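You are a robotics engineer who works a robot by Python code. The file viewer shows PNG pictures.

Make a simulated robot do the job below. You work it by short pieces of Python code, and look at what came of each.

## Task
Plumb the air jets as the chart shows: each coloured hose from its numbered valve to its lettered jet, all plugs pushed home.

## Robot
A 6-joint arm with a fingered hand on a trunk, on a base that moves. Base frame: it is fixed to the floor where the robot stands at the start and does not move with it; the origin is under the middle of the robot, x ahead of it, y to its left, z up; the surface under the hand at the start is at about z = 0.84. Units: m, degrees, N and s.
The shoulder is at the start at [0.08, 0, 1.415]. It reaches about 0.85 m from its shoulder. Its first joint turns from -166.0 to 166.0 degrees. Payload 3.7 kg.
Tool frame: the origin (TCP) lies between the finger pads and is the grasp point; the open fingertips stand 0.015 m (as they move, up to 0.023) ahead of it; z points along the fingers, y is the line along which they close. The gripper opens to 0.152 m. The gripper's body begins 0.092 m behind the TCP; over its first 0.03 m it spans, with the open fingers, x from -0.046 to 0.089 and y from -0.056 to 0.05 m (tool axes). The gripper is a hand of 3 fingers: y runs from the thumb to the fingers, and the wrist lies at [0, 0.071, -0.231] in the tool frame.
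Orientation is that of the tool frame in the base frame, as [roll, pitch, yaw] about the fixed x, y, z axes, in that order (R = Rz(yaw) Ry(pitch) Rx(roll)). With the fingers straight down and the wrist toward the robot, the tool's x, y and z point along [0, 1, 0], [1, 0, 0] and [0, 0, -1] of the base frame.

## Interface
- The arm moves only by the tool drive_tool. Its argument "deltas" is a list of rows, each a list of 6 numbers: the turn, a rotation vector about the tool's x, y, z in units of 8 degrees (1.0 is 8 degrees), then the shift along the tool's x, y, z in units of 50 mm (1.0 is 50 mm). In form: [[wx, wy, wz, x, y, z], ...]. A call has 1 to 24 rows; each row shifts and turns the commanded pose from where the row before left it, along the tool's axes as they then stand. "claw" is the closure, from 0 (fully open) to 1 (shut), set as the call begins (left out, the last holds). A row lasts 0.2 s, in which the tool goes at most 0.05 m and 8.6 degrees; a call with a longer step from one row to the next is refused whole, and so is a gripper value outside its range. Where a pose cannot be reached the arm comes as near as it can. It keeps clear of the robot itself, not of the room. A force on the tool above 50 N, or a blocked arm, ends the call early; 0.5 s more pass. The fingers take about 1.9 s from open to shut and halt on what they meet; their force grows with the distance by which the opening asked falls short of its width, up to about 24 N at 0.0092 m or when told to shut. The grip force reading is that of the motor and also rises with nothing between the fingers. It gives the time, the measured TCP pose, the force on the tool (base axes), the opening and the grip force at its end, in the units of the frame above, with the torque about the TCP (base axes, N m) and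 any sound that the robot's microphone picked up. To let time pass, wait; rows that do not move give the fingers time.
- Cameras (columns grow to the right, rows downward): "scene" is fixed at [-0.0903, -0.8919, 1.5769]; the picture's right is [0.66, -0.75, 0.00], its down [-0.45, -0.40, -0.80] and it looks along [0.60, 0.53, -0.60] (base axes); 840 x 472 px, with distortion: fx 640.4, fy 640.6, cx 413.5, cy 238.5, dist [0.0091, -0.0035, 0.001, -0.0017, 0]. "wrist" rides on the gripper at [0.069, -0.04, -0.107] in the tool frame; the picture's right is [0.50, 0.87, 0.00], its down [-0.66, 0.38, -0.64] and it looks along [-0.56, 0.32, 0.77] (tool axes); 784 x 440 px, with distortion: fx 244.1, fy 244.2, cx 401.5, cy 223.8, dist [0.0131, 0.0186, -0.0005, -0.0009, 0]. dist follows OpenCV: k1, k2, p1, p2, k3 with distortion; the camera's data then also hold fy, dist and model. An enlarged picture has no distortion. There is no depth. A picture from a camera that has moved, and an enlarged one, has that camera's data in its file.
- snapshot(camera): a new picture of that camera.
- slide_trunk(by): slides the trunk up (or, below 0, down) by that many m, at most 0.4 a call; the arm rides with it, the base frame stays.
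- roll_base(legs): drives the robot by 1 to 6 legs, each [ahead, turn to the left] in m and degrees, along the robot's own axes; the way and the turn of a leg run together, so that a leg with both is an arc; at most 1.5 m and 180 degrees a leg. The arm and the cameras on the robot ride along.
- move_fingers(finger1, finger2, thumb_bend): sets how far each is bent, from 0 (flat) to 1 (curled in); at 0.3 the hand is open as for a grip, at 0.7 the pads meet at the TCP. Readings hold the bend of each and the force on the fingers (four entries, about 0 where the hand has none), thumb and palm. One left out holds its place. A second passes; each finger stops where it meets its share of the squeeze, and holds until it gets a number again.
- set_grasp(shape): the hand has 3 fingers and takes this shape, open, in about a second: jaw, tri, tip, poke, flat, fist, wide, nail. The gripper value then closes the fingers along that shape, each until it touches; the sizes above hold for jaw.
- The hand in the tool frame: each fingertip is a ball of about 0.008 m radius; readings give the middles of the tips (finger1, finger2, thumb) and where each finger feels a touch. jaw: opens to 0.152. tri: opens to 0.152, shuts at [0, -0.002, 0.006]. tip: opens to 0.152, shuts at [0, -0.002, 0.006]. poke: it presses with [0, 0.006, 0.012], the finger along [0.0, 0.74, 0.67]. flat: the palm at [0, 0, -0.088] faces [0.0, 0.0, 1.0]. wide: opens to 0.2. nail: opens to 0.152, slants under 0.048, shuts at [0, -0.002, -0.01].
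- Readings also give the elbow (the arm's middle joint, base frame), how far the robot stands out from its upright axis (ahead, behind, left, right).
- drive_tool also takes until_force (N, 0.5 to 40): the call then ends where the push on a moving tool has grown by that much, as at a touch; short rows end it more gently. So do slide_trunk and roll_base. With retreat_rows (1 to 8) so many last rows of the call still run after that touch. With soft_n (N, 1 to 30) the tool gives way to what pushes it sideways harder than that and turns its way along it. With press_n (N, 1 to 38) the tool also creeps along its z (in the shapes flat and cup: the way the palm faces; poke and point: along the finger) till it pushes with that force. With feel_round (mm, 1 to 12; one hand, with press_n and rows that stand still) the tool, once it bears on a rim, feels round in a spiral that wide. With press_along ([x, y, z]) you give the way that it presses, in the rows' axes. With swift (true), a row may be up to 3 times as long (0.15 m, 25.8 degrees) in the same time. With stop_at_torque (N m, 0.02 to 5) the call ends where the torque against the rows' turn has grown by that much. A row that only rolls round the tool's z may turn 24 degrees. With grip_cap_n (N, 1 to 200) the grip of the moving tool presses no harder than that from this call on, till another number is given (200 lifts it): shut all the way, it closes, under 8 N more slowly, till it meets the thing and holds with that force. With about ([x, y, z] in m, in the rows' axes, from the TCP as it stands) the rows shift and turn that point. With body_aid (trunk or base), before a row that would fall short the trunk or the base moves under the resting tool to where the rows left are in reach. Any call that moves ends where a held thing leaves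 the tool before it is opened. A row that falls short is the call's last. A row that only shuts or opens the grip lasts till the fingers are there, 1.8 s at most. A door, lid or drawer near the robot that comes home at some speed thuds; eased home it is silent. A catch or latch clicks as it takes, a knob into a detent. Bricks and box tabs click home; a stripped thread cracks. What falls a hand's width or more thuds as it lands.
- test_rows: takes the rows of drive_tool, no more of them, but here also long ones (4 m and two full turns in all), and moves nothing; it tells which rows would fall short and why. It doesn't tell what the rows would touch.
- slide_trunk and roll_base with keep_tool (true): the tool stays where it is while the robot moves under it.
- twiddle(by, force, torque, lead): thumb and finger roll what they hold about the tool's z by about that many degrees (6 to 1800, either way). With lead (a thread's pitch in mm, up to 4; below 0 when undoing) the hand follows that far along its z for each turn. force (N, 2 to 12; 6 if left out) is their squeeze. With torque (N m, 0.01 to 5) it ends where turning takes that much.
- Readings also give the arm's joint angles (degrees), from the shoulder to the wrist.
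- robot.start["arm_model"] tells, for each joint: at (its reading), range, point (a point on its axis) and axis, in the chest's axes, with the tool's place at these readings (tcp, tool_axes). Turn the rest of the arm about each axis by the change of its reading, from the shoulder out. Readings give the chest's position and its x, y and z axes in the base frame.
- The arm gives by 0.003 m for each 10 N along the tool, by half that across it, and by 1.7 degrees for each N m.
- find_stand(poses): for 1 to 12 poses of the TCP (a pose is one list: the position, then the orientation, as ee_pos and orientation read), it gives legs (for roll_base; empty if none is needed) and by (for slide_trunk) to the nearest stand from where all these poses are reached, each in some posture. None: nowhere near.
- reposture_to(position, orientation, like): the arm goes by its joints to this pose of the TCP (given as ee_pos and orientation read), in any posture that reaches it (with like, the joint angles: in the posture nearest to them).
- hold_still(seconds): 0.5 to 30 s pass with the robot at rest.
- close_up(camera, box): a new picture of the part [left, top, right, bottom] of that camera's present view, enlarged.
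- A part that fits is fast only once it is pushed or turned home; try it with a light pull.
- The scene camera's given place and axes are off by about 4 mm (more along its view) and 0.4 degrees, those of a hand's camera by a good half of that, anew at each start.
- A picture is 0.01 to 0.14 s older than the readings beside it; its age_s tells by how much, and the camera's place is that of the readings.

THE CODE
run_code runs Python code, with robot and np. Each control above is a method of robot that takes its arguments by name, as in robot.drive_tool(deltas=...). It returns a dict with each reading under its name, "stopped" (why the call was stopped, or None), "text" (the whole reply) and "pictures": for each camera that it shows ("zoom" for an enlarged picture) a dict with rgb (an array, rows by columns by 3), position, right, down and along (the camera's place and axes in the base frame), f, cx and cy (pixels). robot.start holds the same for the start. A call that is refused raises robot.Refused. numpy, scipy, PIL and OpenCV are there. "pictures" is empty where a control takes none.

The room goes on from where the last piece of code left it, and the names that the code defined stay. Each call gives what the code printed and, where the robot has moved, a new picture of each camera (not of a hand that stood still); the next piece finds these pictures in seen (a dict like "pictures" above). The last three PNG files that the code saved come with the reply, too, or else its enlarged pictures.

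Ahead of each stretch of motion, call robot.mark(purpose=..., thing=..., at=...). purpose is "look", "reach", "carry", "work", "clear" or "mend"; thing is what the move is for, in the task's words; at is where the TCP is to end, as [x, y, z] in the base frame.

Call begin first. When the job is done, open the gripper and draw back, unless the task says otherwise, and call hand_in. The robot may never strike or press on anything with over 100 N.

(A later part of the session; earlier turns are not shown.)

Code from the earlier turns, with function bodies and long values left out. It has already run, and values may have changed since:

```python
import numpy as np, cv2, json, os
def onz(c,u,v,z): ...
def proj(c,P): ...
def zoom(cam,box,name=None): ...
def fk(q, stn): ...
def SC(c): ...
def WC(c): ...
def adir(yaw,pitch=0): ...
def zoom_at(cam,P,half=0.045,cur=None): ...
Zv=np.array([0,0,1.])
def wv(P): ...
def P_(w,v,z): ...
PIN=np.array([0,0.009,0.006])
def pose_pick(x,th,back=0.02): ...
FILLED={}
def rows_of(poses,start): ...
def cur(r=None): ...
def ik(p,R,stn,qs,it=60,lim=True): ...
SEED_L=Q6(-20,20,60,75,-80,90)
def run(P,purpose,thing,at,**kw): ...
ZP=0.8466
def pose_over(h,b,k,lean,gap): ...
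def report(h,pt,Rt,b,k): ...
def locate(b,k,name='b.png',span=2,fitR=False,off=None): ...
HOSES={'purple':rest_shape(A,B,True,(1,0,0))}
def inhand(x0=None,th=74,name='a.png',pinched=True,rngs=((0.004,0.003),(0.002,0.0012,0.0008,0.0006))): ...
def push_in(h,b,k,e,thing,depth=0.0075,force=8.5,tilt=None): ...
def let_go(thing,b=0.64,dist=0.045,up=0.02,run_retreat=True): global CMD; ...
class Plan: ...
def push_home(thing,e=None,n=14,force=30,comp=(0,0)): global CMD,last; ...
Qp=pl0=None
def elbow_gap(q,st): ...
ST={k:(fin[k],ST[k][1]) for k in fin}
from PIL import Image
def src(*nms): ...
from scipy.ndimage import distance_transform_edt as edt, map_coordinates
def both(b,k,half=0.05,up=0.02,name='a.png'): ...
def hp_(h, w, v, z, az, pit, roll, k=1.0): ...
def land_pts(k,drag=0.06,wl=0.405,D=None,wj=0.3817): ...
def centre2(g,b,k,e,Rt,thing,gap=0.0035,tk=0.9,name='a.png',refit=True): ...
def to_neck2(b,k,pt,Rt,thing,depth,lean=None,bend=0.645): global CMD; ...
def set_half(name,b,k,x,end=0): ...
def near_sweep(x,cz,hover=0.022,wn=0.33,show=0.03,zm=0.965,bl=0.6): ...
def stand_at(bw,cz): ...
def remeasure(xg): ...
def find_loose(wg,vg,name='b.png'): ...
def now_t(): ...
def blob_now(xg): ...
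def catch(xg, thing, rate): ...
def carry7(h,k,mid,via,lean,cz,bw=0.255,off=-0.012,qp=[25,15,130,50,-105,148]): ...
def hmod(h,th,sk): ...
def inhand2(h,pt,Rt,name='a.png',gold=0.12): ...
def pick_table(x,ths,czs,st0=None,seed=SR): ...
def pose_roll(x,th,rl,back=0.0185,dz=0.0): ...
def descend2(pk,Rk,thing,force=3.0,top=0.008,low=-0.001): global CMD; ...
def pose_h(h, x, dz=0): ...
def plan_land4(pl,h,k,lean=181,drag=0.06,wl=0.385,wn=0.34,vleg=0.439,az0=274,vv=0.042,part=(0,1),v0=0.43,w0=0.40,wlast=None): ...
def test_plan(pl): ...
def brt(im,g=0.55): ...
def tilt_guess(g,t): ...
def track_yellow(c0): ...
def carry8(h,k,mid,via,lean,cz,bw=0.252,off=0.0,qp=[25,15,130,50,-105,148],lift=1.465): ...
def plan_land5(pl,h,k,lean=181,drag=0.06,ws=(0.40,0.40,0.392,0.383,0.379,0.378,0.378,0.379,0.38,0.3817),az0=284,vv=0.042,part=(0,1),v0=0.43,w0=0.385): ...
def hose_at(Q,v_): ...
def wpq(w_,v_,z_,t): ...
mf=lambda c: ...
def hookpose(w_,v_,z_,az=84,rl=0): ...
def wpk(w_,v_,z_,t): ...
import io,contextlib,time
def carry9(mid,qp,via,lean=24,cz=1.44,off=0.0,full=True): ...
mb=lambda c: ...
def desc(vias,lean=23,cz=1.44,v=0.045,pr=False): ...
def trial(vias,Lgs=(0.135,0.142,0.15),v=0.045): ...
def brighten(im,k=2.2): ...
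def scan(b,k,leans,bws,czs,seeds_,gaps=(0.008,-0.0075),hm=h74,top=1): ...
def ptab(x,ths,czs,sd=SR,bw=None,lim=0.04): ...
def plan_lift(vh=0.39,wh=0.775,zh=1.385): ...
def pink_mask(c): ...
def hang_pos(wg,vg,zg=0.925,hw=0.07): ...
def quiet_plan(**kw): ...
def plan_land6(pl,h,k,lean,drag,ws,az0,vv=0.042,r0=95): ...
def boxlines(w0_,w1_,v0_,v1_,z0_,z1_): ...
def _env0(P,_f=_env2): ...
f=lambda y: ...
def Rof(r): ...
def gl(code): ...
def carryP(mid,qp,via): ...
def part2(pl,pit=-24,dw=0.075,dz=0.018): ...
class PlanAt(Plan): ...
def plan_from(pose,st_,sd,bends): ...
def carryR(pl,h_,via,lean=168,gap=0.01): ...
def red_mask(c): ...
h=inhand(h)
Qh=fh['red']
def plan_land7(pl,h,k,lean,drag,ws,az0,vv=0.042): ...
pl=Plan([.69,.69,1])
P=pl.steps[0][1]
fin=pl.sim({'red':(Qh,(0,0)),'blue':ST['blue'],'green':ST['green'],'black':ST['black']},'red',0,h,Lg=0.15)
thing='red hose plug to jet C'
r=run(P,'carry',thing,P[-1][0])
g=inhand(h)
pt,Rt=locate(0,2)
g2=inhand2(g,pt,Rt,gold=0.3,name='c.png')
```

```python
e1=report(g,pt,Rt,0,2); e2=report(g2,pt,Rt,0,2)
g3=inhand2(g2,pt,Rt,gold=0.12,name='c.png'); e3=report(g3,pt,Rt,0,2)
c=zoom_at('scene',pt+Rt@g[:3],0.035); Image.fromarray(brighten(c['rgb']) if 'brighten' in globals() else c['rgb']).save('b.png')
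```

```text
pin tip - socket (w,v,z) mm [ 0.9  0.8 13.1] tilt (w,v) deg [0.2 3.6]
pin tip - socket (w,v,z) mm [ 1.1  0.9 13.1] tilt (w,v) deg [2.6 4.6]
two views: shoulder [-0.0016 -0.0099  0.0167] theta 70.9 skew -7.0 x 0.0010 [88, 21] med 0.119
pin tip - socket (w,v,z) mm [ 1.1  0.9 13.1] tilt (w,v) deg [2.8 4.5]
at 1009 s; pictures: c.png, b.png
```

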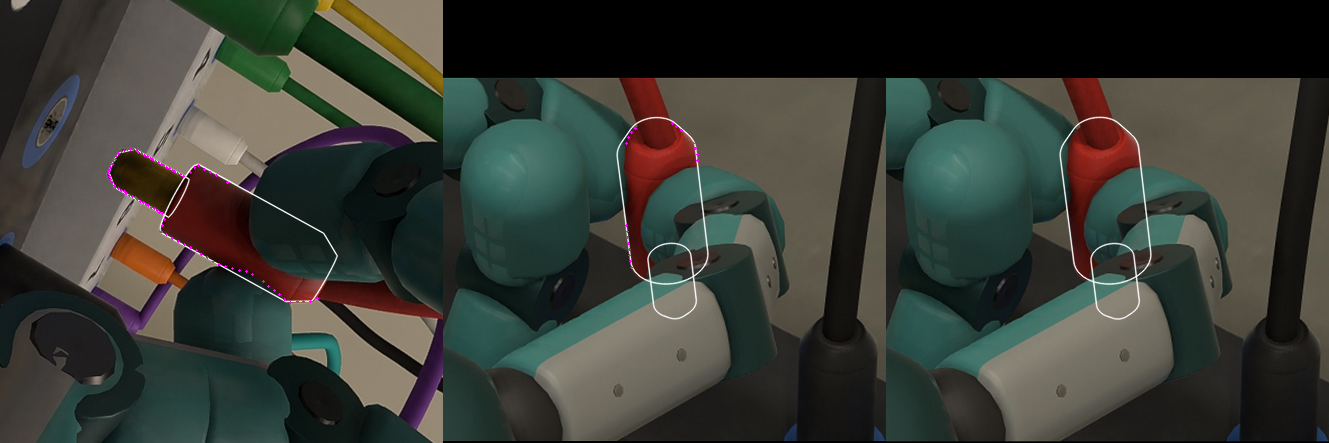

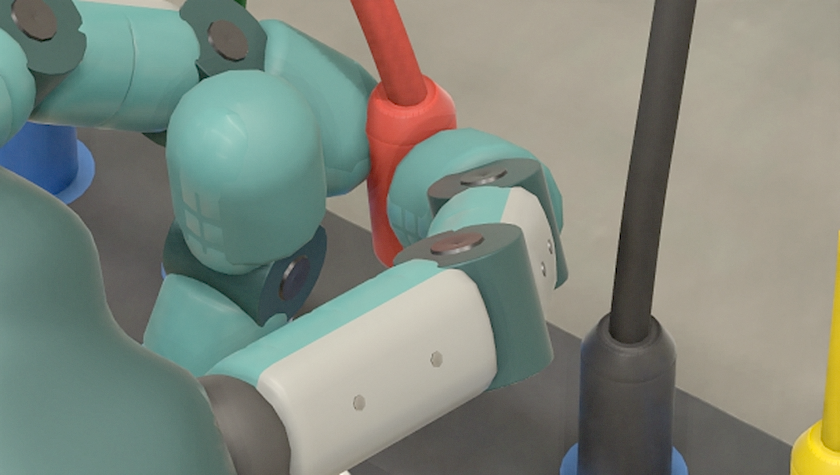

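```python
gm=0.5*(g+g2); em=report(gm,pt,Rt,0,2)
e,pt,Rt,_=centre2(gm,0,2,em,Rt,thing,gap=0.003,tk=0.8,refit=False)
g=inhand(gm)
g2=inhand2(g,pt,Rt,gold=0.3,name='c.png')
e1=report(g,pt,Rt,0,2); e2=report(g2,pt,Rt,0,2)
p0,R0=cur(); OFF=(pt-p0,Rt@R0.T)
```

```text
pin tip - socket (w,v,z) mm [ 1.   0.8 13.1] tilt (w,v) deg [1.4 4.1]
  err mm [ 1.  -0.1  0.9] deg [-0.43  0.04  0.05]
stopped: None | time_s 1010.3 | ee_pos [0.4164, -0.4371, 0.9067] | force [0.0, -0.5, -0.4] | wrist_torque [-0.03, 0.0, -0.01] | bend [0.69, 0.69, 1.0] | finger forces [13.6, 12.9, 0.0, 0.1, 0.0, 0.1] | joint angles [21.1, -12.0, 0.0, 97.8, 19.7, -58.3, -27.9] | chest position [-0.0728, -0.4127, 1.4368]
   extra: {'touch': [[0.0058, 0.0088, 0.01], [-0.007, 0.0075, 0.0105], None], "joints allow a turn about the tool's z of": [180.0, -140.0]}
locate: n [39] med px 0.09 tool - reading mm (w,v,z) [-1.1  0.1  0.4] deg [0.06 0.04 0.05] dR -0.00001
pin tip - socket (w,v,z) mm [-0.1  1.8  2. ] tilt (w,v) deg [0.4 1. ]
in hand: shoulder [-0.0017 -0.0098  0.0168] theta 73.0 skew -6.1 pinch back 0.0212 x 0.0006 out 0.0049 [88] med 0.112 tipmid 0.0002
two views: shoulder [-0.0015 -0.0099  0.0165] theta 70.9 skew -7.0 x 0.0011 [87, 25] med 0.117
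pin tip - socket (w,v,z) mm [-0.3  1.7  2.1] tilt (w,v) deg [-0.3  0.5]
pin tip - socket (w,v,z) mm [-0.2  1.7  2.1] tilt (w,v) deg [1.8 1.5]
at 1011 s; pictures: scene, wrist, b.png, a.png, c.png
```

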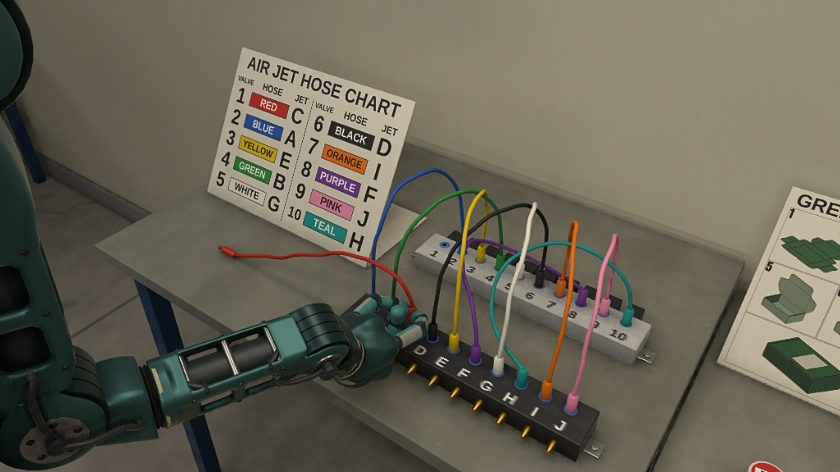

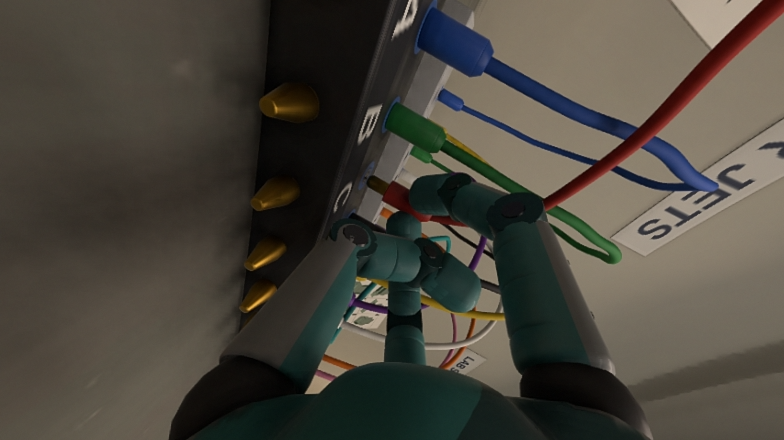

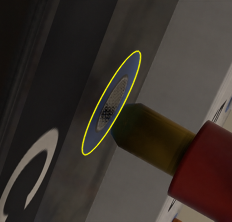

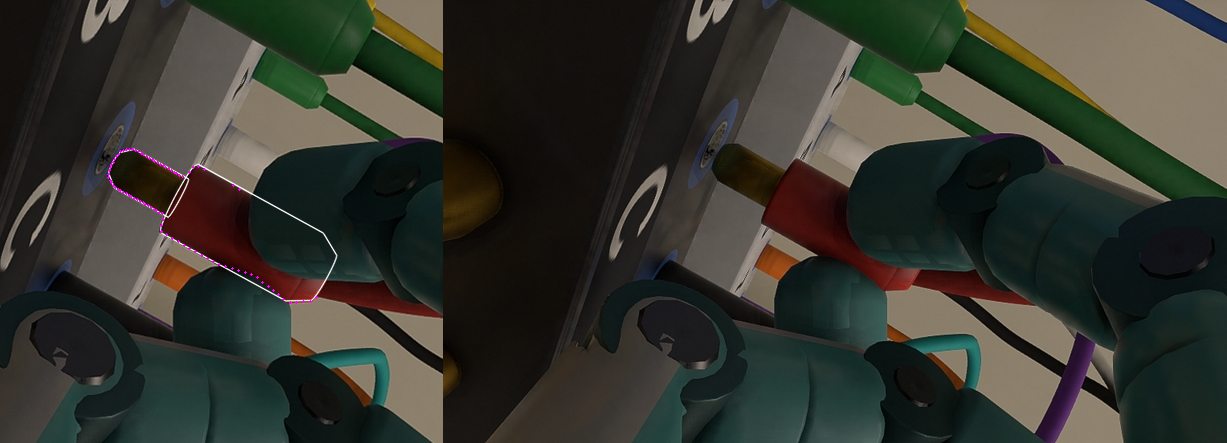

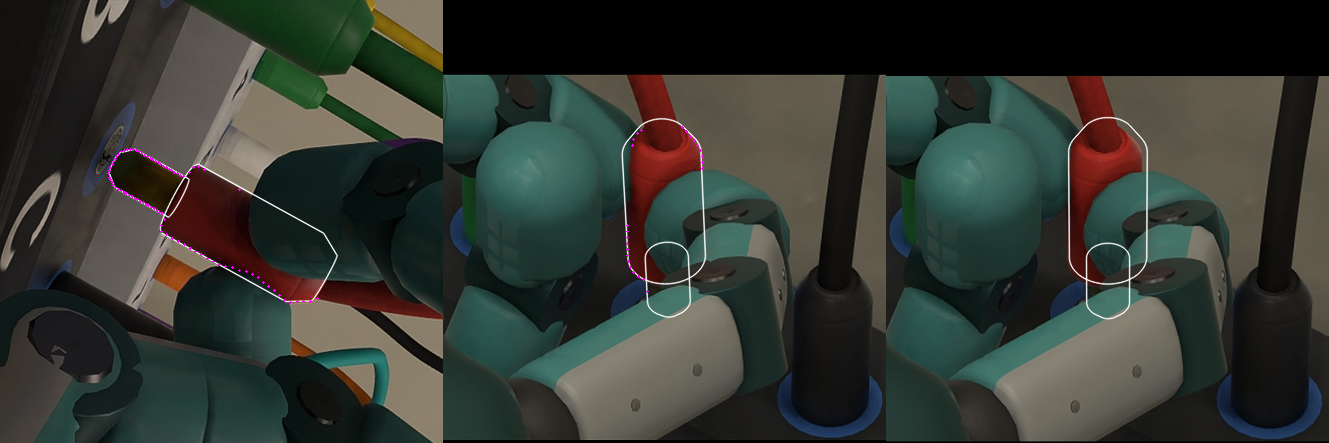

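```python
r=push_in(g2,0,2,0.5*(e1+e2),thing,depth=0.0105,force=7.5)
p1,R1=cur(); ptn=p1+OFF[0]; Rtn=OFF[1]@R1
g=inhand(g); e=report(g,ptn,Rtn,0,2)
```

```text
err mm [ 0.8 -1.4  4.8] deg [-0.38 -0.46  0.2 ]
stopped: None | time_s 1013.2 | ee_pos [0.4163, -0.4367, 0.8981] | force [0.1, -0.4, 4.6] | wrist_torque [0.0, -0.06, -0.02] | bend [0.69, 0.69, 1.0] | finger forces [11.9, 12.1, 0.0, 0.0, 0.0, 0.0] | joint angles [20.7, -11.6, 0.0, 94.9, 20.2, -55.6, -28.5] | chest position [-0.0734, -0.4133, 1.4364]
   extra: {'touch': [[0.0062, 0.0077, 0.0087], [-0.0064, 0.0081, 0.01], None], "joints allow a turn about the tool's z of": [180.0, -140.0]}
  went down mm 8.6 => depth about 6.5
in hand: shoulder [-0.0027 -0.0086  0.0181] theta 69.0 skew -9.0 pinch back 0.0210 x 0.0006 out 0.0050 [54] med 0.056 tipmid 0.0002
pin tip - socket (w,v,z) mm [ 2.3  3.  -5.8] tilt (w,v) deg [4.2 3.4]
at 1013 s; pictures: scene, wrist, a.png
```

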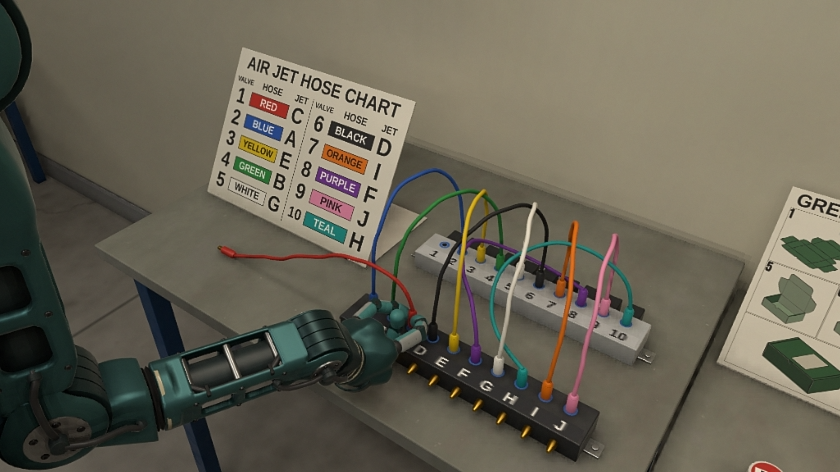

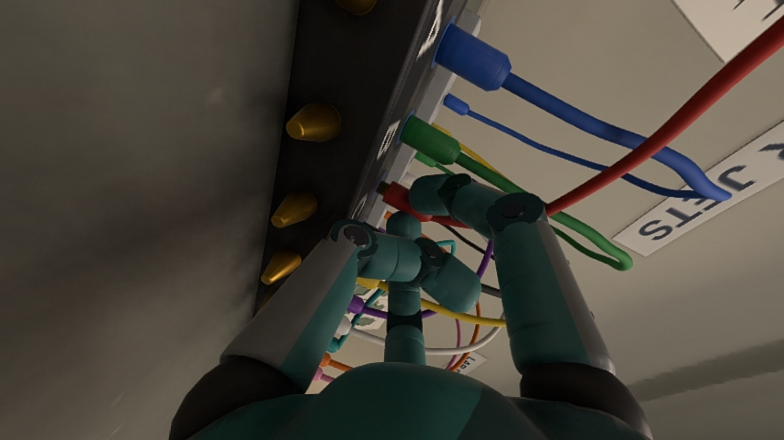

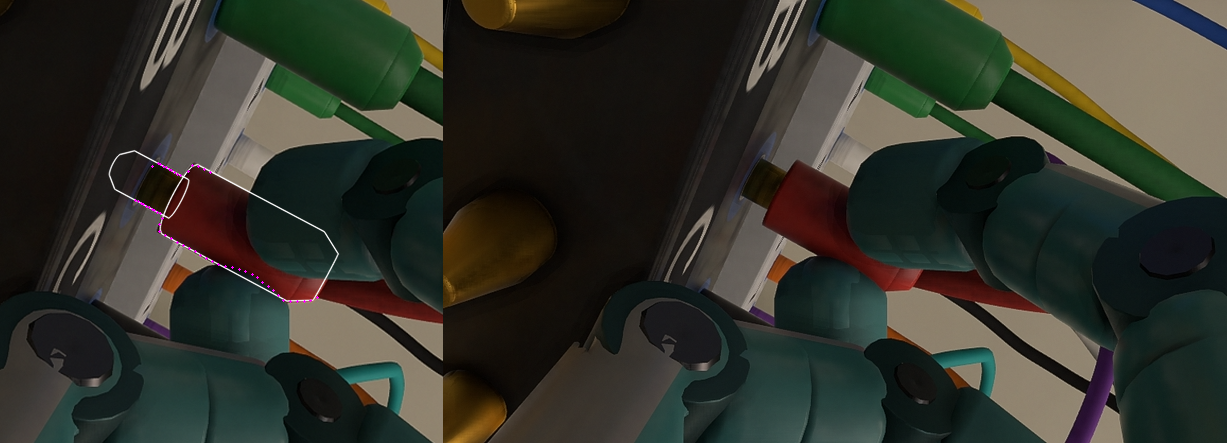

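```python
en=to_neck2(0,2,ptn,Rtn,thing,0.0063,lean=181,bend=0.65)
print(en)
```

```text
err mm [ 0.4 -1.8  2.9] deg [-0.41 -0.16  0.23]
stopped: None | time_s 1013.8 | ee_pos [0.4159, -0.4371, 0.8981] | force [-0.1, 1.0, 2.4] | wrist_torque [-0.04, -0.03, -0.01] | bend [0.69, 0.69, 1.0] | finger forces [12.2, 12.0, 0.0, 0.1, 0.0, 0.1] | joint angles [20.9, -11.6, 0.0, 95.2, 20.3, -56.0, -28.7] | chest position [-0.073, -0.4127, 1.4362]
   extra: {'touch': [[0.0065, 0.0083, 0.009], [-0.0065, 0.0088, 0.0099], None], "joints allow a turn about the tool's z of": [180.0, -140.0]}
stopped: None | time_s 1015.1 | ee_pos [0.4157, -0.4371, 0.8951] | force [0.4, -0.2, -0.3] | bend [0.65, 0.65, 1.0] | finger forces [0.1, 0.0, 0.0, 0.1, 0.0, 0.1]
   extra: {'mean force': [0.22, 0.35, 0.46]}
  shift (w,v,z) mm [ 8.7 -1.2 20.5] turn 5.7
  err mm [-0.7  2.5  2.6] deg [ 0.05  0.14 -0.25]
stopped: None | time_s 1016.1 | ee_pos [0.4237, -0.4329, 0.9181] | force [-0.2, 0.0, -1.1] | wrist_torque [0.03, 0.01, -0.01] | bend [0.65, 0.65, 0.99] | finger forces [0.0, 0.0, 0.0, 0.0, 0.0, 0.0] | joint angles [16.9, -12.2, 0.0, 99.6, 12.9, -55.8, -23.7] | chest position [-0.0729, -0.4129, 1.4363]
   extra: {"joints allow a turn about the tool's z of": [180.0, -140.0]}
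locate: n [34] med px 0.11 tool - reading mm (w,v,z) [ 0.2 -0.3  0.2] deg [ 0.02  0.09 -0.  ] dR -0.00001
NECK - socket mm [ 0.9 -3.  44.8]
[ 0.0009 -0.003   0.0448]
at 1016 s; pictures: scene, wrist, b.png
```

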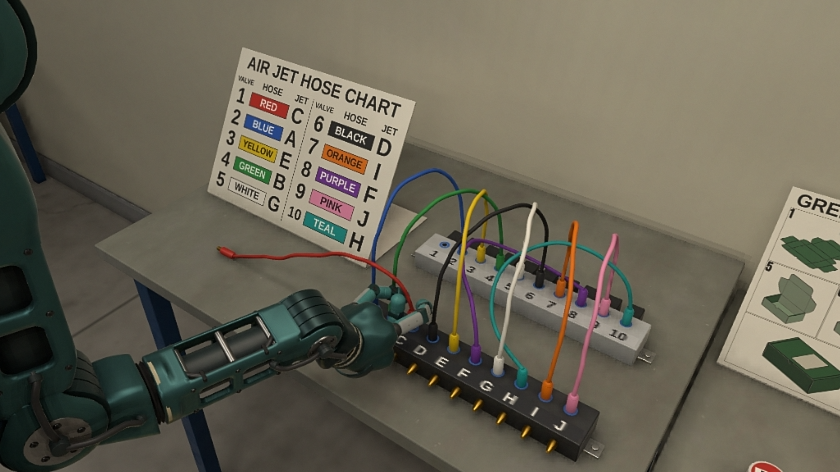

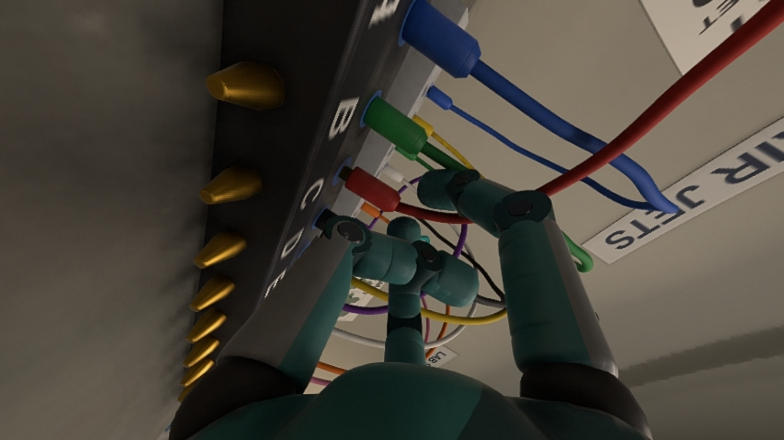

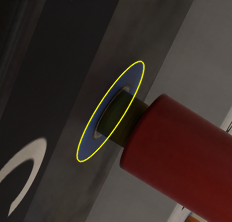

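```python
r=push_home(thing,e=en*np.array([1,0.9,1]),n=14,force=31,comp=(-0.2,-0.08))
both(0,2)
```

```text
stopped: None | time_s 1017.3 | ee_pos [0.4241, -0.433, 0.918] | force [0.0, 0.0, 0.8] | bend [0.7, 0.7, 1.0] | finger forces [0.0, 0.0, 0.0, 0.0, 0.0, 0.0]
   extra: {'mean force': [0.67, -0.3, 0.55]}
  err mm [ 4.3  0.4 15.7] deg [-0.05 -1.59 -0.34]
stopped: None | time_s 1020.6 | ee_pos [0.423, -0.4363, 0.9042] | force [2.0, 0.3, 25.7] | wrist_torque [0.03, -0.06, 0.03] | bend [0.7, 0.7, 1.0] | finger forces [7.2, 6.2, 0.0, 0.0, 0.1, 0.0] | joint angles [17.8, -11.7, 0.0, 94.7, 14.9, -50.0, -26.4] | chest position [-0.0763, -0.4133, 1.4371]
   extra: {'touch': [[0.0058, 0.003, 0.0038], [-0.0042, 0.002, 0.0042], None], "joints allow a turn about the tool's z of": [180.0, -140.0], 'heard': 'snap'}
SOUND: ['heard: snap']
at 1021 s; pictures: scene, wrist, a.png
```

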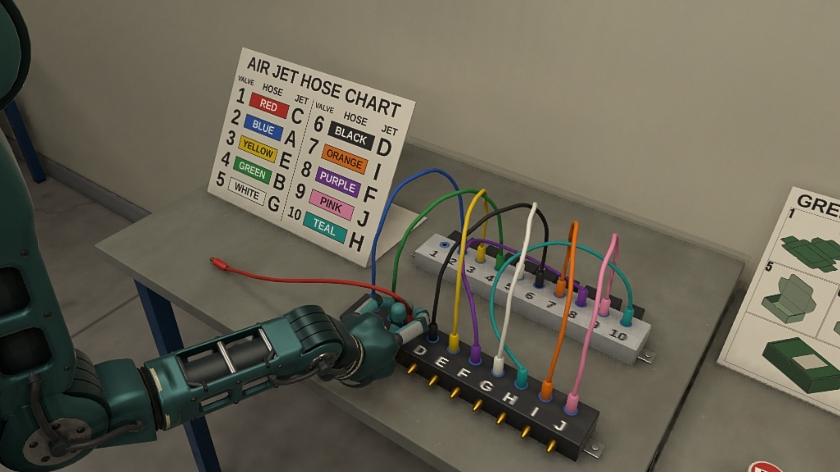

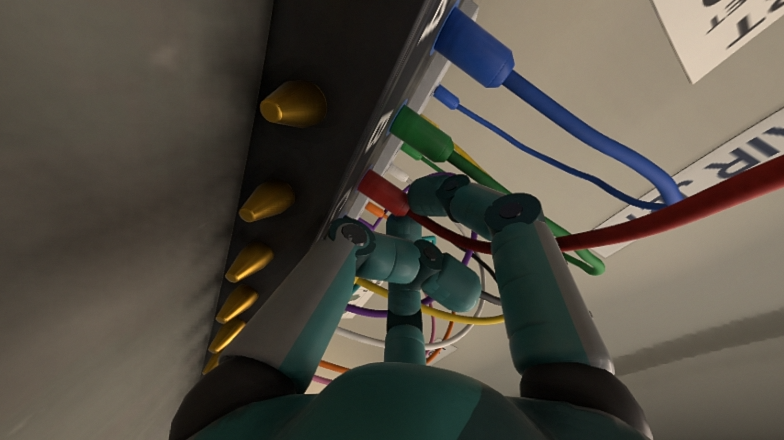

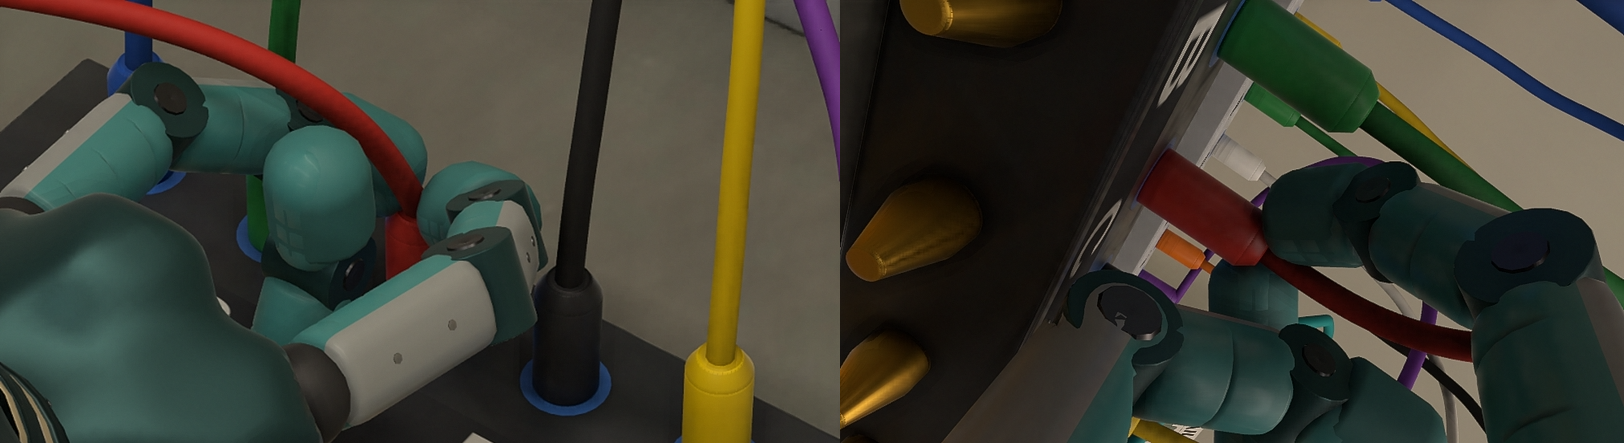

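```python
FILLED[(0,2)]='red'
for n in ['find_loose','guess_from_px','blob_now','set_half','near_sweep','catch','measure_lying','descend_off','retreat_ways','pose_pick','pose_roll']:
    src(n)
```

```text
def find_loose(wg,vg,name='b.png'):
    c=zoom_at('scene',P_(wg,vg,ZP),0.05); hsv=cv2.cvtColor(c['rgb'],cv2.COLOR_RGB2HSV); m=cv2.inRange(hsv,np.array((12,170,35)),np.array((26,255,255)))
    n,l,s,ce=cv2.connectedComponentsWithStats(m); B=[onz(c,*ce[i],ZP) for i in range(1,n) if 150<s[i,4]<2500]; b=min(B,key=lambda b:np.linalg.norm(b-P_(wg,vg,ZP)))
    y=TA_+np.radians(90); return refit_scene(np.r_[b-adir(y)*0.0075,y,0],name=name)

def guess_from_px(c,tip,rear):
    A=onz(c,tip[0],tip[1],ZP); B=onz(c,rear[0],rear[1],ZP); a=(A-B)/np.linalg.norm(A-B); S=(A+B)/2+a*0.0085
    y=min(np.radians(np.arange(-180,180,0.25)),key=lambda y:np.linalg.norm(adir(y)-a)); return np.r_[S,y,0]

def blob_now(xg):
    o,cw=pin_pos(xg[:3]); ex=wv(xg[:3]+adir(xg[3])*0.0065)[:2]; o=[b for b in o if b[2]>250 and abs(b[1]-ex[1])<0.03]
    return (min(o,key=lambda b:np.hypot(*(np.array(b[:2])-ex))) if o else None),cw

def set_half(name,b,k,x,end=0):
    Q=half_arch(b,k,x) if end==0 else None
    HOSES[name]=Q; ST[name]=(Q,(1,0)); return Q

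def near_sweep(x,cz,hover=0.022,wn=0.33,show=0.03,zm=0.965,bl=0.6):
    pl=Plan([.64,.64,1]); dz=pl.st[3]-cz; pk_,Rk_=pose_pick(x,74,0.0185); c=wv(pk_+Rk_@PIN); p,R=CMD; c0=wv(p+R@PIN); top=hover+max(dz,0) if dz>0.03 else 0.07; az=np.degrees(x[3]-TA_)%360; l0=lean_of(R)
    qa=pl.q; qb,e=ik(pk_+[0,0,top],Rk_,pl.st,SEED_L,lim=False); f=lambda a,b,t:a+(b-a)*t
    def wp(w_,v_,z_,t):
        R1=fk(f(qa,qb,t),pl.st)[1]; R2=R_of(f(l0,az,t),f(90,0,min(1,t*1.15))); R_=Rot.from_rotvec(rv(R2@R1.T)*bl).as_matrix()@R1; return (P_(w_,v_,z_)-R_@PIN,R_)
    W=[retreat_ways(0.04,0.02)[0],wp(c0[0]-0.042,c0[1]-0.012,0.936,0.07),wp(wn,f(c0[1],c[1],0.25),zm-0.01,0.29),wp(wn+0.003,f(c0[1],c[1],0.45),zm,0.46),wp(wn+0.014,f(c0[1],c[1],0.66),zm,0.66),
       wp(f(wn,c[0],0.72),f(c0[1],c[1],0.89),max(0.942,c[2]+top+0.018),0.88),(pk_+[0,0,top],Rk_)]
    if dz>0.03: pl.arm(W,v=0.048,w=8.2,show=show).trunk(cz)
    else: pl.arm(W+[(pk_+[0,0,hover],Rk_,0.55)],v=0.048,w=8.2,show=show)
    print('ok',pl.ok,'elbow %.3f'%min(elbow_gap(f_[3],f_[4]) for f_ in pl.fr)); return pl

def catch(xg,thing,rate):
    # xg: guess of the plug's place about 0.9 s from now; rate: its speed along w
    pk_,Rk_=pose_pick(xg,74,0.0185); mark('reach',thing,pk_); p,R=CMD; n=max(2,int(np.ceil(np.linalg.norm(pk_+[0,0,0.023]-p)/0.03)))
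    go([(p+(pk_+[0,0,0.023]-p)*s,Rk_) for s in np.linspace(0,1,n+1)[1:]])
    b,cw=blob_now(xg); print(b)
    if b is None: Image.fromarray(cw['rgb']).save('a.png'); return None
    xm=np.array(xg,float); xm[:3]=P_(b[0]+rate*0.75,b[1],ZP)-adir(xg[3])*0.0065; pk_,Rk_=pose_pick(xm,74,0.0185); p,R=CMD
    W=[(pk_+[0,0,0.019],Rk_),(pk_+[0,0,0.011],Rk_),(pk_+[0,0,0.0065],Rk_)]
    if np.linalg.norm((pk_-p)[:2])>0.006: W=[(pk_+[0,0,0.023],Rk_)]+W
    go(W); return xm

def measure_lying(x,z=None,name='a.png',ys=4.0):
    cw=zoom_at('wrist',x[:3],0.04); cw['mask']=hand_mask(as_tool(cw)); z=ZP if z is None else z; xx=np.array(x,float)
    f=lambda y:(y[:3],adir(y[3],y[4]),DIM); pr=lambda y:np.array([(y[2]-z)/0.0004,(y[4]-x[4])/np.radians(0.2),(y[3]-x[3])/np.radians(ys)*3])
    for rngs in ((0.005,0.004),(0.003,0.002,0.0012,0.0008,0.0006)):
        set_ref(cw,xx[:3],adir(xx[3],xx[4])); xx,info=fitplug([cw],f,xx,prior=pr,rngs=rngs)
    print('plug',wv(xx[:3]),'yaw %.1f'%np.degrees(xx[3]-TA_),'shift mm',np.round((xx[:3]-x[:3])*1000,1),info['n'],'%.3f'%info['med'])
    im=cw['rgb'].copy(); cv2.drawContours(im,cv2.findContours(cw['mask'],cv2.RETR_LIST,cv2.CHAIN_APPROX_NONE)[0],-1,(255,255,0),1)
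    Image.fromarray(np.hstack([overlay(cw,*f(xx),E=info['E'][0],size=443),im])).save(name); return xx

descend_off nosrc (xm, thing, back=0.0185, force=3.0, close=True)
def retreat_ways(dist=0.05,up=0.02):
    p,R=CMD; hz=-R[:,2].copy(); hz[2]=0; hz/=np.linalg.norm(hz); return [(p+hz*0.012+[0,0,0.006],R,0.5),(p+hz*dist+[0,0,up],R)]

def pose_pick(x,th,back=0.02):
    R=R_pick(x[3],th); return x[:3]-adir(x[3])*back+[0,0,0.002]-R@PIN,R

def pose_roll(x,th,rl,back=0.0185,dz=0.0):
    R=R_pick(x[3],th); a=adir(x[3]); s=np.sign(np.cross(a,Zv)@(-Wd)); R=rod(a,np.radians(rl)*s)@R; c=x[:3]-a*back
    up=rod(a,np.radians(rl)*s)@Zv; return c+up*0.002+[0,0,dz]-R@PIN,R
at 1021 s; pictures: none, as the robot has not moved
```

```python
cs=SC(seen['scene']); g0=onz(cs,216,262,ZP); print(wv(g0))
def pin_scene(wg,vg,half=0.06):
    c=zoom_at('scene',P_(wg,vg,ZP),half); hsv=cv2.cvtColor(c['rgb'],cv2.COLOR_RGB2HSV); m=cv2.inRange(hsv,np.array((12,170,35)),np.array((26,255,255)))
    n,l,s,ce=cv2.connectedComponentsWithStats(m); B=[(wv(onz(c,*ce[i],ZP)),s[i,4]) for i in range(1,n) if 60<s[i,4]<2500]; return B,c
B1,c1=pin_scene(*wv(g0)[:2]); t1=time.time(); print(B1)
time.sleep(0.5)
B2,c2=pin_scene(*wv(g0)[:2]); print(B2,time.time()-t1)
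Image.fromarray(np.hstack([c1['rgb'],c2['rgb']])).save('a.png')
```

```text
[0.3348 0.0799 0.8466]
[(array([0.2934, 0.0665, 0.8466]), np.int32(554))]
[(array([0.2916, 0.0666, 0.8466]), np.int32(558))] 1.9429020881652832
at 1025 s; pictures: a.png
```

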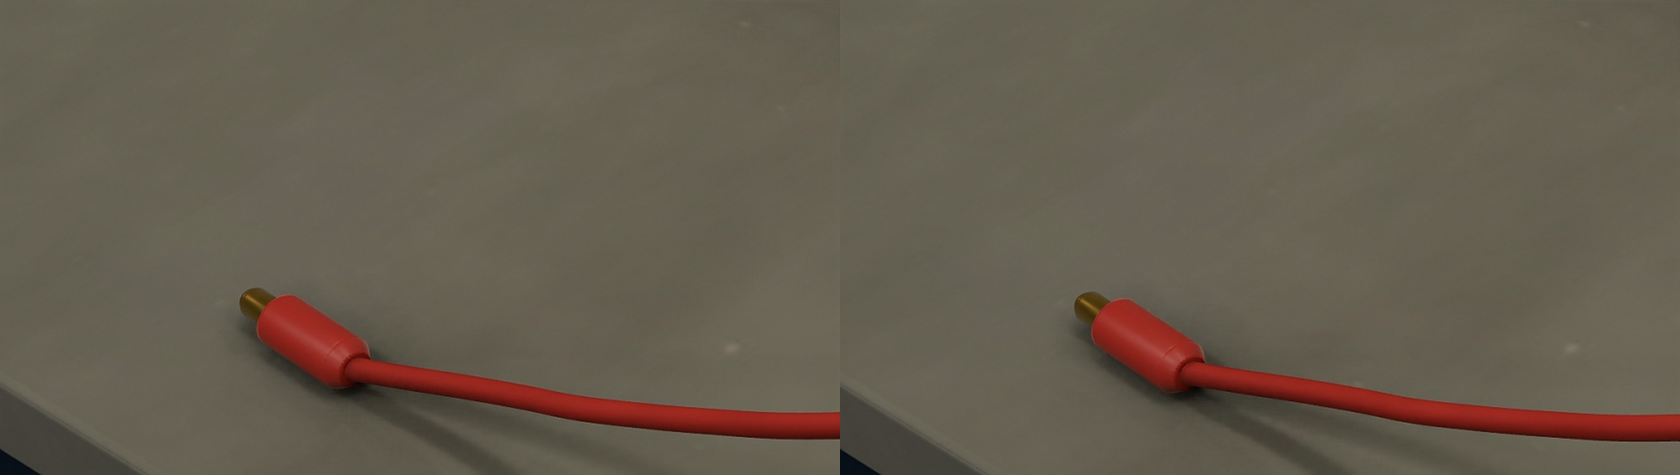

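```python
print(c1.get('age_s'),c2.get('age_s'))
B3,c3=pin_scene(0.29,0.08); print(B3,c3.get('age_s'))
Image.fromarray(c3['rgb']).save('a.png')
```

```text
0.077 0.074
[(array([0.285 , 0.068 , 0.8466]), np.int32(544))] 0.047
at 1029 s; pictures: a.png
```

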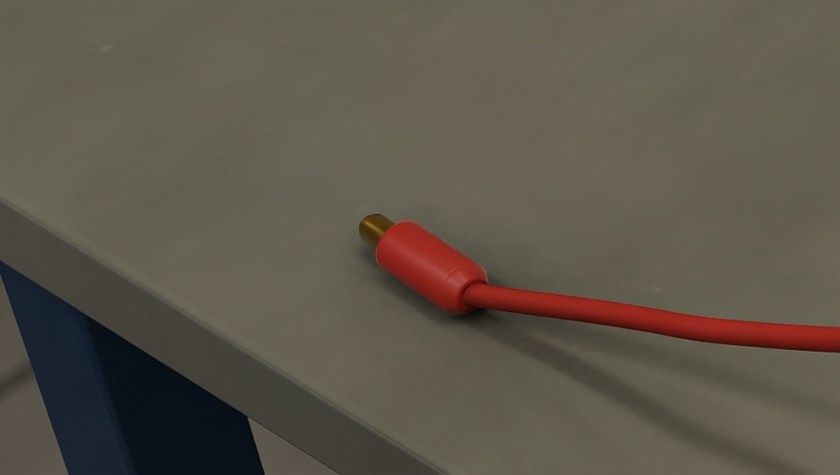

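```python
let_go(thing,b=0.645,run_retreat=False)
B4,c4=pin_scene(0.29,0.08); print(B4)
b=B4[0][0]
x=find_loose(b[0],b[1])
Q=set_half('red',0,2,x); print(np.round(wv(Q)[::3],3))
pl=near_sweep(x,1.4367,wn=0.28,zm=0.985)
```

```text
err mm [3.5 0.2 3.8] deg [-0.   -0.27 -0.25]
stopped: None | time_s 1029.8 | ee_pos [0.4222, -0.4365, 0.9063] | force [5.0, -0.6, 5.2] | wrist_torque [0.0, -0.02, 0.0] | bend [0.7, 0.7, 1.0] | finger forces [2.6, 2.5, 0.1, 0.0, 0.0, 0.1] | joint angles [17.8, -12.1, 0.0, 96.9, 14.1, -53.0, -25.5] | chest position [-0.0715, -0.4133, 1.4351]
   extra: {'touch': [[0.0053, 0.001, 0.0052], [-0.0035, 0.0014, 0.0048], None], "joints allow a turn about the tool's z of": [180.0, -140.0]}
stopped: None | time_s 1031.0 | ee_pos [0.42, -0.4347, 0.9033] | force [0.2, 0.3, 0.4] | bend [0.64, 0.64, 1.0] | finger forces [0.0, 0.0, 0.1, 0.0, 0.1, 0.1]
   extra: {'mean force': [1.11, -0.09, 1.41]}
[(array([0.2808, 0.0701, 0.8466]), np.int32(550))]
scene: [0.2802 0.0804 0.8466] yaw 86.6 [87] 0.132
[[ 0.429 -0.435  0.865]
 [ 0.427 -0.43   0.929]
 [ 0.408 -0.382  0.965]
 [ 0.384 -0.322  0.959]
 [ 0.362 -0.267  0.934]
 [ 0.34  -0.213  0.904]
 [ 0.319 -0.157  0.876]
 [ 0.296 -0.1    0.854]
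 [ 0.286 -0.038  0.847]]
rows 19 ikerr 0.0000 margin 5 (8, [-27, -3, 127, 17, -110, 80]) max dq 17 end [-33, 10, 82, 50, -64, 113] {'table': (0.0231, 'f1.tip', 18), 'jets': (0.0191, 'f3.0', 0), 'nozzles': (0.0244, 'f3.0', 0), 'plugD': (0.0143, 'f2.tip', 0), 'plugB': (0.0096, 'f1.tip', 0), 'plugC': (0.0076, 'f2.tip', 0), 'h_black': (0.0108, 'f2.tip', 0), 'h_green': (0.0082, 'f1.tip', 0), 'h_red': (0.0079, 'f2.tip', 0)}
ok True elbow 0.044
at 1031 s; pictures: scene, wrist, b.png
```

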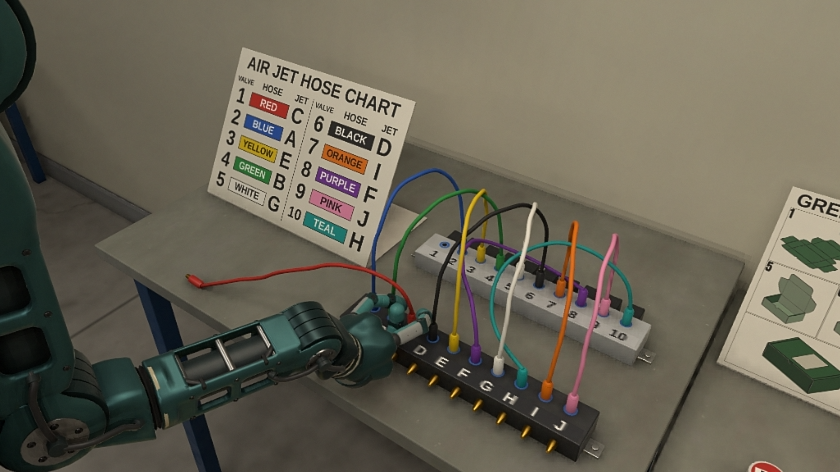

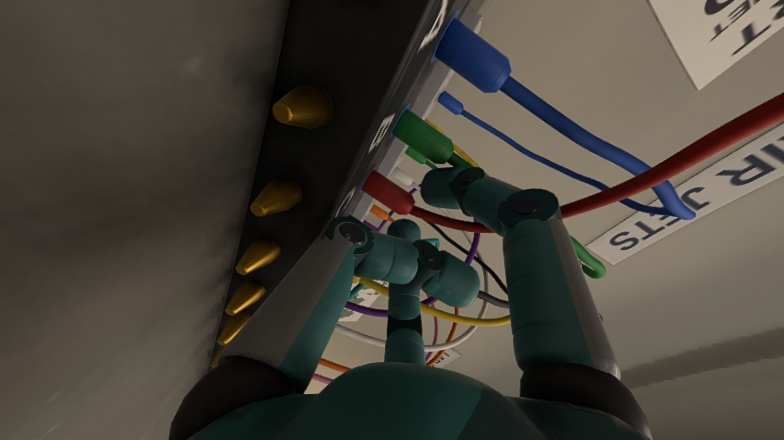

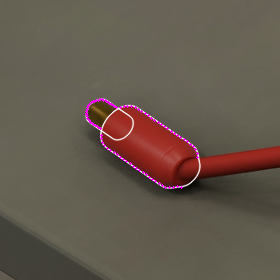

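```python
x0_=x.copy()
x=find_loose(*wv(x[:3]+adir(x[3])*0.0075)[:2])
print('moved mm',np.round(wv(x[:3]-x0_[:3])*1000,1))
Q=set_half('red',0,2,x)
pl=near_sweep(x,1.4367,wn=0.28,zm=0.985)
thing='red hose loose plug'
if pl.ok:
    P=pl.steps[0][1]; r=run(P,'reach',thing,pose_pick(x,74,0.0185)[0])
    b,cw=blob_now(x); print(b)
    Image.fromarray(cw['rgb']).save('a.png')
```

```text
scene: [0.2801 0.0803 0.8466] yaw 86.6 [87] 0.136
moved mm [-0.  -0.1  0. ]
rows 19 ikerr 0.0000 margin 5 (8, [-27, -3, 127, 17, -110, 80]) max dq 17 end [-33, 10, 82, 50, -64, 113] {'table': (0.0231, 'f1.tip', 18), 'jets': (0.0191, 'f3.0', 0), 'nozzles': (0.0244, 'f3.0', 0), 'plugD': (0.0143, 'f2.tip', 0), 'plugB': (0.0096, 'f1.tip', 0), 'plugC': (0.0076, 'f2.tip', 0), 'h_black': (0.0108, 'f2.tip', 0), 'h_green': (0.0082, 'f1.tip', 0), 'h_red': (0.0079, 'f2.tip', 0)}
ok True elbow 0.044
  err mm [  51.8 -321.4   72.8] deg [-55.06 -59.26  58.82]
stopped: None | time_s 1032.3 | ee_pos [0.3392, -0.384, 0.9516] | force [-0.3, -0.6, 0.5] | wrist_torque [0.01, 0.0, -0.01] | bend [0.64, 0.64, 1.0] | finger forces [0.0, 0.1, 0.1, 0.0, 0.1, 0.0] | joint angles [-4.5, -22.4, 0.0, 123.9, 1.9, -79.4, 20.4] | chest position [-0.0718, -0.4134, 1.4353]
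   extra: {'out of reach, approached as far as the arm can': "row 5 (row 5: the arm would meet the robot's body; short by 0.031 m and 8.0 degrees)", "joints allow a turn about the tool's z of": [0.0, -140.0]}
Traceback (most recent call last):
  File "code337", line 3, in blob_now
    o,cw=pin_pos(xg[:3]); ex=wv(xg[:3]+adir(xg[3])*0.0065)[:2]; o=[b for b in o if b[2]>250 and abs(b[1]-ex[1])<0.03]
         ~~~~~~~^^^^^^^^
  File "code307", line 2, in pin_pos
    cw=zoom_at('wrist',x0,0.07); hsv=cv2.cvtColor(cw['rgb'],cv2.COLOR_RGB2HSV); m=cv2.inRange(hsv,np.array((12,150,40)),np.array((30,255,255)))
  File "code10", line 10, in zoom_at
    z=zoom(cam,box); o=SC(z) if cam=='scene' else WC(z); o['raw']={a:b for a,b in z.items() if a!='rgb'}; return o
  File "code2", line 32, in zoom
    r=robot.close_up(camera=cam,box=[int(round(x)) for x in box]); c=r['pictures']['zoom']
Refused: 1431 is not a number from 0 to 440
at 1032 s; pictures: scene, wrist, b.png
```

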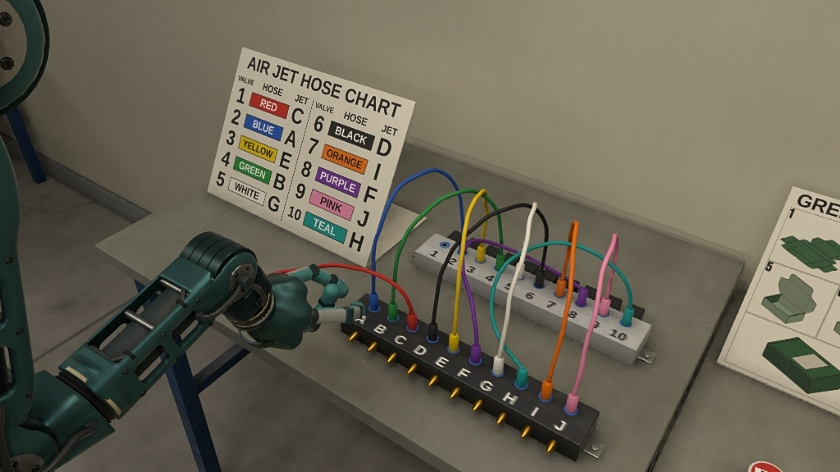

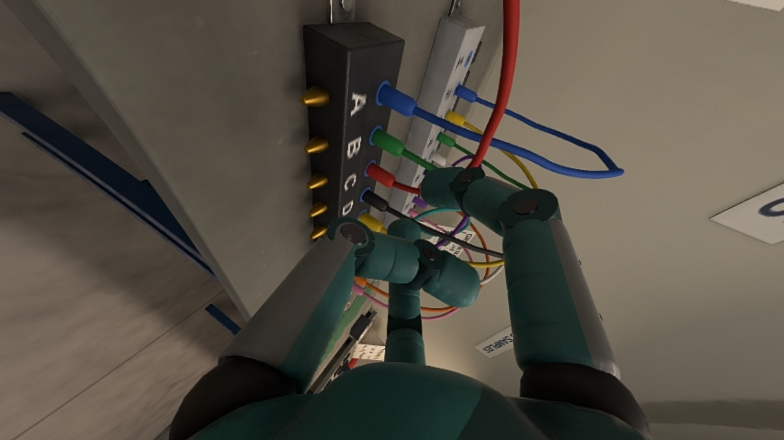

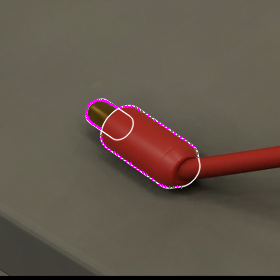

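```python
zs=SC(seen['scene']); zw=WC(seen['wrist'])
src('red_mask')
A=P_(0.3817,0.4763,0); rear=x[:3]-adir(x[3])*0.03; print(wv(rear))
# hose pixels from the earlier scene picture (hand still at the jet)
px=[(410,305),(400,287),(380,274),(355,267),(330,265),(305,267),(280,273),(255,278),(230,282),(206,286)]
d=rear-A; d[2]=0; n=np.cross(d,Zv); n/=np.linalg.norm(n)
Hr=[]
for u,v_ in px:
    a0=onz(zs,u,v_,0.85); dirn=a0-zs['position']; t=((A-zs['position'])@n)/(dirn@n); Hr.append(wv(zs['position']+dirn*t))
Hr=np.array(Hr); print(np.round(Hr,3))
im=zw['rgb'].copy()
for q_ in Hr:
    Pw=P_(*q_)
    if (Pw-zw['position'])@zw['along']>0.02:
        uv=proj(zw,Pw[None])[0]; cv2.circle(im,(int(uv[0]),int(uv[1])),4,(255,255,0),1)
Image.fromarray(im).save('a.png')
print(np.round(HOSES['red'][::2],3))
```

```text
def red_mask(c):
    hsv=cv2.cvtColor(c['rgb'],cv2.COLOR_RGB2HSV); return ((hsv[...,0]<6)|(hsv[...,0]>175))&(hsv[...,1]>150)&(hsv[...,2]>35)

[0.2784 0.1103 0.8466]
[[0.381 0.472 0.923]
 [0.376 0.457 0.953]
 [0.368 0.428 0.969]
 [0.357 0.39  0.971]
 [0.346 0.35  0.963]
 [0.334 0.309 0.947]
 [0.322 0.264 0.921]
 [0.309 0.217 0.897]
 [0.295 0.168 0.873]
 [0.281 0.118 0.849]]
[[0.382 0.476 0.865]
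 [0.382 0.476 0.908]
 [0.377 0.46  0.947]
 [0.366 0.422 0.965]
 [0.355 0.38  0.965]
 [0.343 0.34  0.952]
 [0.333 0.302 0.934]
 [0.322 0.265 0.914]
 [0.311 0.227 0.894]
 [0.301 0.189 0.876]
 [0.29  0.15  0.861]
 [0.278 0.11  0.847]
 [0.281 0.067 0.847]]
at 1032 s; pictures: a.png
```

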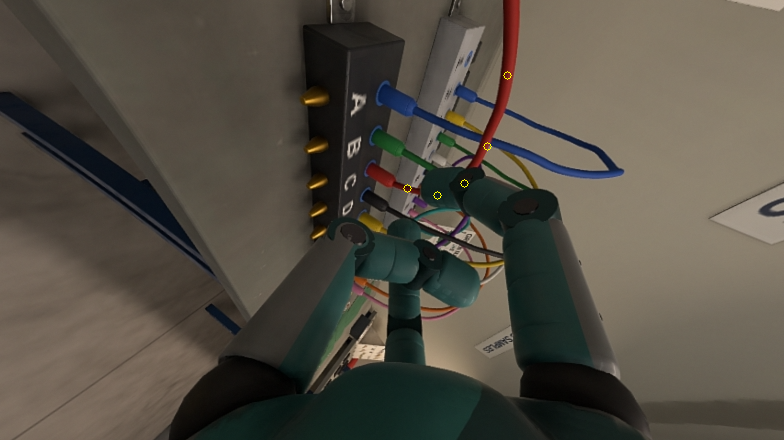

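```python
CMD=cur()
Qh=HOSES['red'].copy(); Qh[3:22,2]+=0.007; HOSES['red']=Qh
pk_,Rk_=pose_pick(x,74,0.0185)
pl=Plan([.64,.64,1]); qa=pl.q; print(np.round(qa,1))
qb,e=ik(pk_+[0,0,0.07],Rk_,pl.st,SEED_L,lim=False); print(np.round(qb,1),e)
for t in np.linspace(0,1,9):
    q=qa+(qb-qa)*t; p_,R_=fk(q,pl.st)[:2]; print(round(t,2),np.round(wv(p_+R_@PIN),3),'z',np.round(wv(R_[:,2]),2),'gap %.3f'%elbow_gap(q,pl.st))
```

```text
[ -4.4 -22.5   0.  124.1   1.9 -79.3  20.3]
[-32.7   9.9   0.   92.9  46.5 -70.6 121.4] 5.174950354237325e-06
0.0 [0.307 0.42  0.956] z [ 0.86  0.16 -0.49] gap 0.042
0.12 [0.326 0.398 0.946] z [ 0.83  0.18 -0.53] gap 0.066
0.25 [0.339 0.371 0.934] z [ 0.79  0.17 -0.59] gap 0.090
0.38 [0.347 0.337 0.922] z [ 0.72  0.15 -0.68] gap 0.114
0.5 [0.348 0.298 0.91 ] z [ 0.63  0.09 -0.77] gap 0.137
0.62 [0.342 0.253 0.903] z [ 0.52  0.02 -0.86] gap 0.160
0.75 [0.328 0.203 0.9  ] z [ 0.37 -0.07 -0.93] gap 0.181
0.88 [0.307 0.151 0.905] z [ 0.2  -0.17 -0.96] gap 0.201
1.0 [0.279 0.099 0.919] z [ 0.02 -0.28 -0.96] gap 0.218
at 1032 s; pictures: none, as the robot has not moved
```

```python
def wpq(w_,v_,z_,t):
    R_=fk(qa+(qb-qa)*t,pl0.st)[1]; return (P_(w_,v_,z_)-R_@PIN,R_)
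pl0=Plan([.64,.64,1])
for vias in ([(0.312,0.385,0.972,0.17),(0.312,0.33,0.985,0.38),(0.303,0.26,0.975,0.6),(0.29,0.18,0.95,0.82)],
             [(0.31,0.38,0.965,0.2),(0.303,0.32,0.975,0.42),(0.293,0.25,0.965,0.64),(0.283,0.175,0.945,0.84)]):
    pl=Plan([.64,.64,1]); W=[wpq(*v_) for v_ in vias]+[(pk_+[0,0,0.062],Rk_),(pk_+[0,0,0.022],Rk_,0.55)]
    pl.arm(W,v=0.048,w=8.2,show=0.04); print('ok',pl.ok,[round(elbow_gap(f_[3],f_[4]),3) for f_ in pl.fr])
    print(robot.test_rows(deltas=rows_of(pl.steps[0][1],CMD))['text'][:200])
```

```text
rows 16 ikerr 0.0000 margin 18 (4, [-18, -14, 129, 15, -88, 63]) max dq 10 end [-33, 10, 82, 50, -64, 113] {'table': (0.0231, 'f1.tip', 15), 'h_red': (0.017, 'f1.tip', 15)}
ok True [np.float64(0.042), np.float64(0.046), np.float64(0.054), np.float64(0.065), np.float64(0.078), np.float64(0.092), np.float64(0.106), np.float64(0.12), np.float64(0.133), np.float64(0.147), np.float64(0.161), np.float64(0.174), np.float64(0.188), np.float64(0.203), np.float64(0.214), np.float64(0.217), np.float64(0.218), np.float64(0.218)]
every row is in reach
fingertips at the last pose, as now bent (base frame): [[0.303, -0.068, 0.873], [0.269, -0.07, 0.873], [0.287, -0.101, 0.911]]
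rows 16 ikerr 0.0000 margin 19 (5, [-21, -14, 128, 18, -86, 71]) max dq 10 end [-33, 10, 82, 50, -64, 113] {'table': (0.0231, 'f1.tip', 15), 'h_red': (0.017, 'f1.tip', 15)}
ok True [np.float64(0.042), np.float64(0.046), np.float64(0.052), np.float64(0.06), np.float64(0.071), np.float64(0.083), np.float64(0.095), np.float64(0.11), np.float64(0.123), np.float64(0.137), np.float64(0.152), np.float64(0.167), np.float64(0.183), np.float64(0.201), np.float64(0.213), np.float64(0.217), np.float64(0.218), np.float64(0.218)]
every row is in reach
fingertips at the last pose, as now bent (base frame): [[0.302, -0.068, 0.873], [0.268, -0.069, 0.873], [0.287, -0.1, 0.911]]
at 1032 s; pictures: scene, wrist
```

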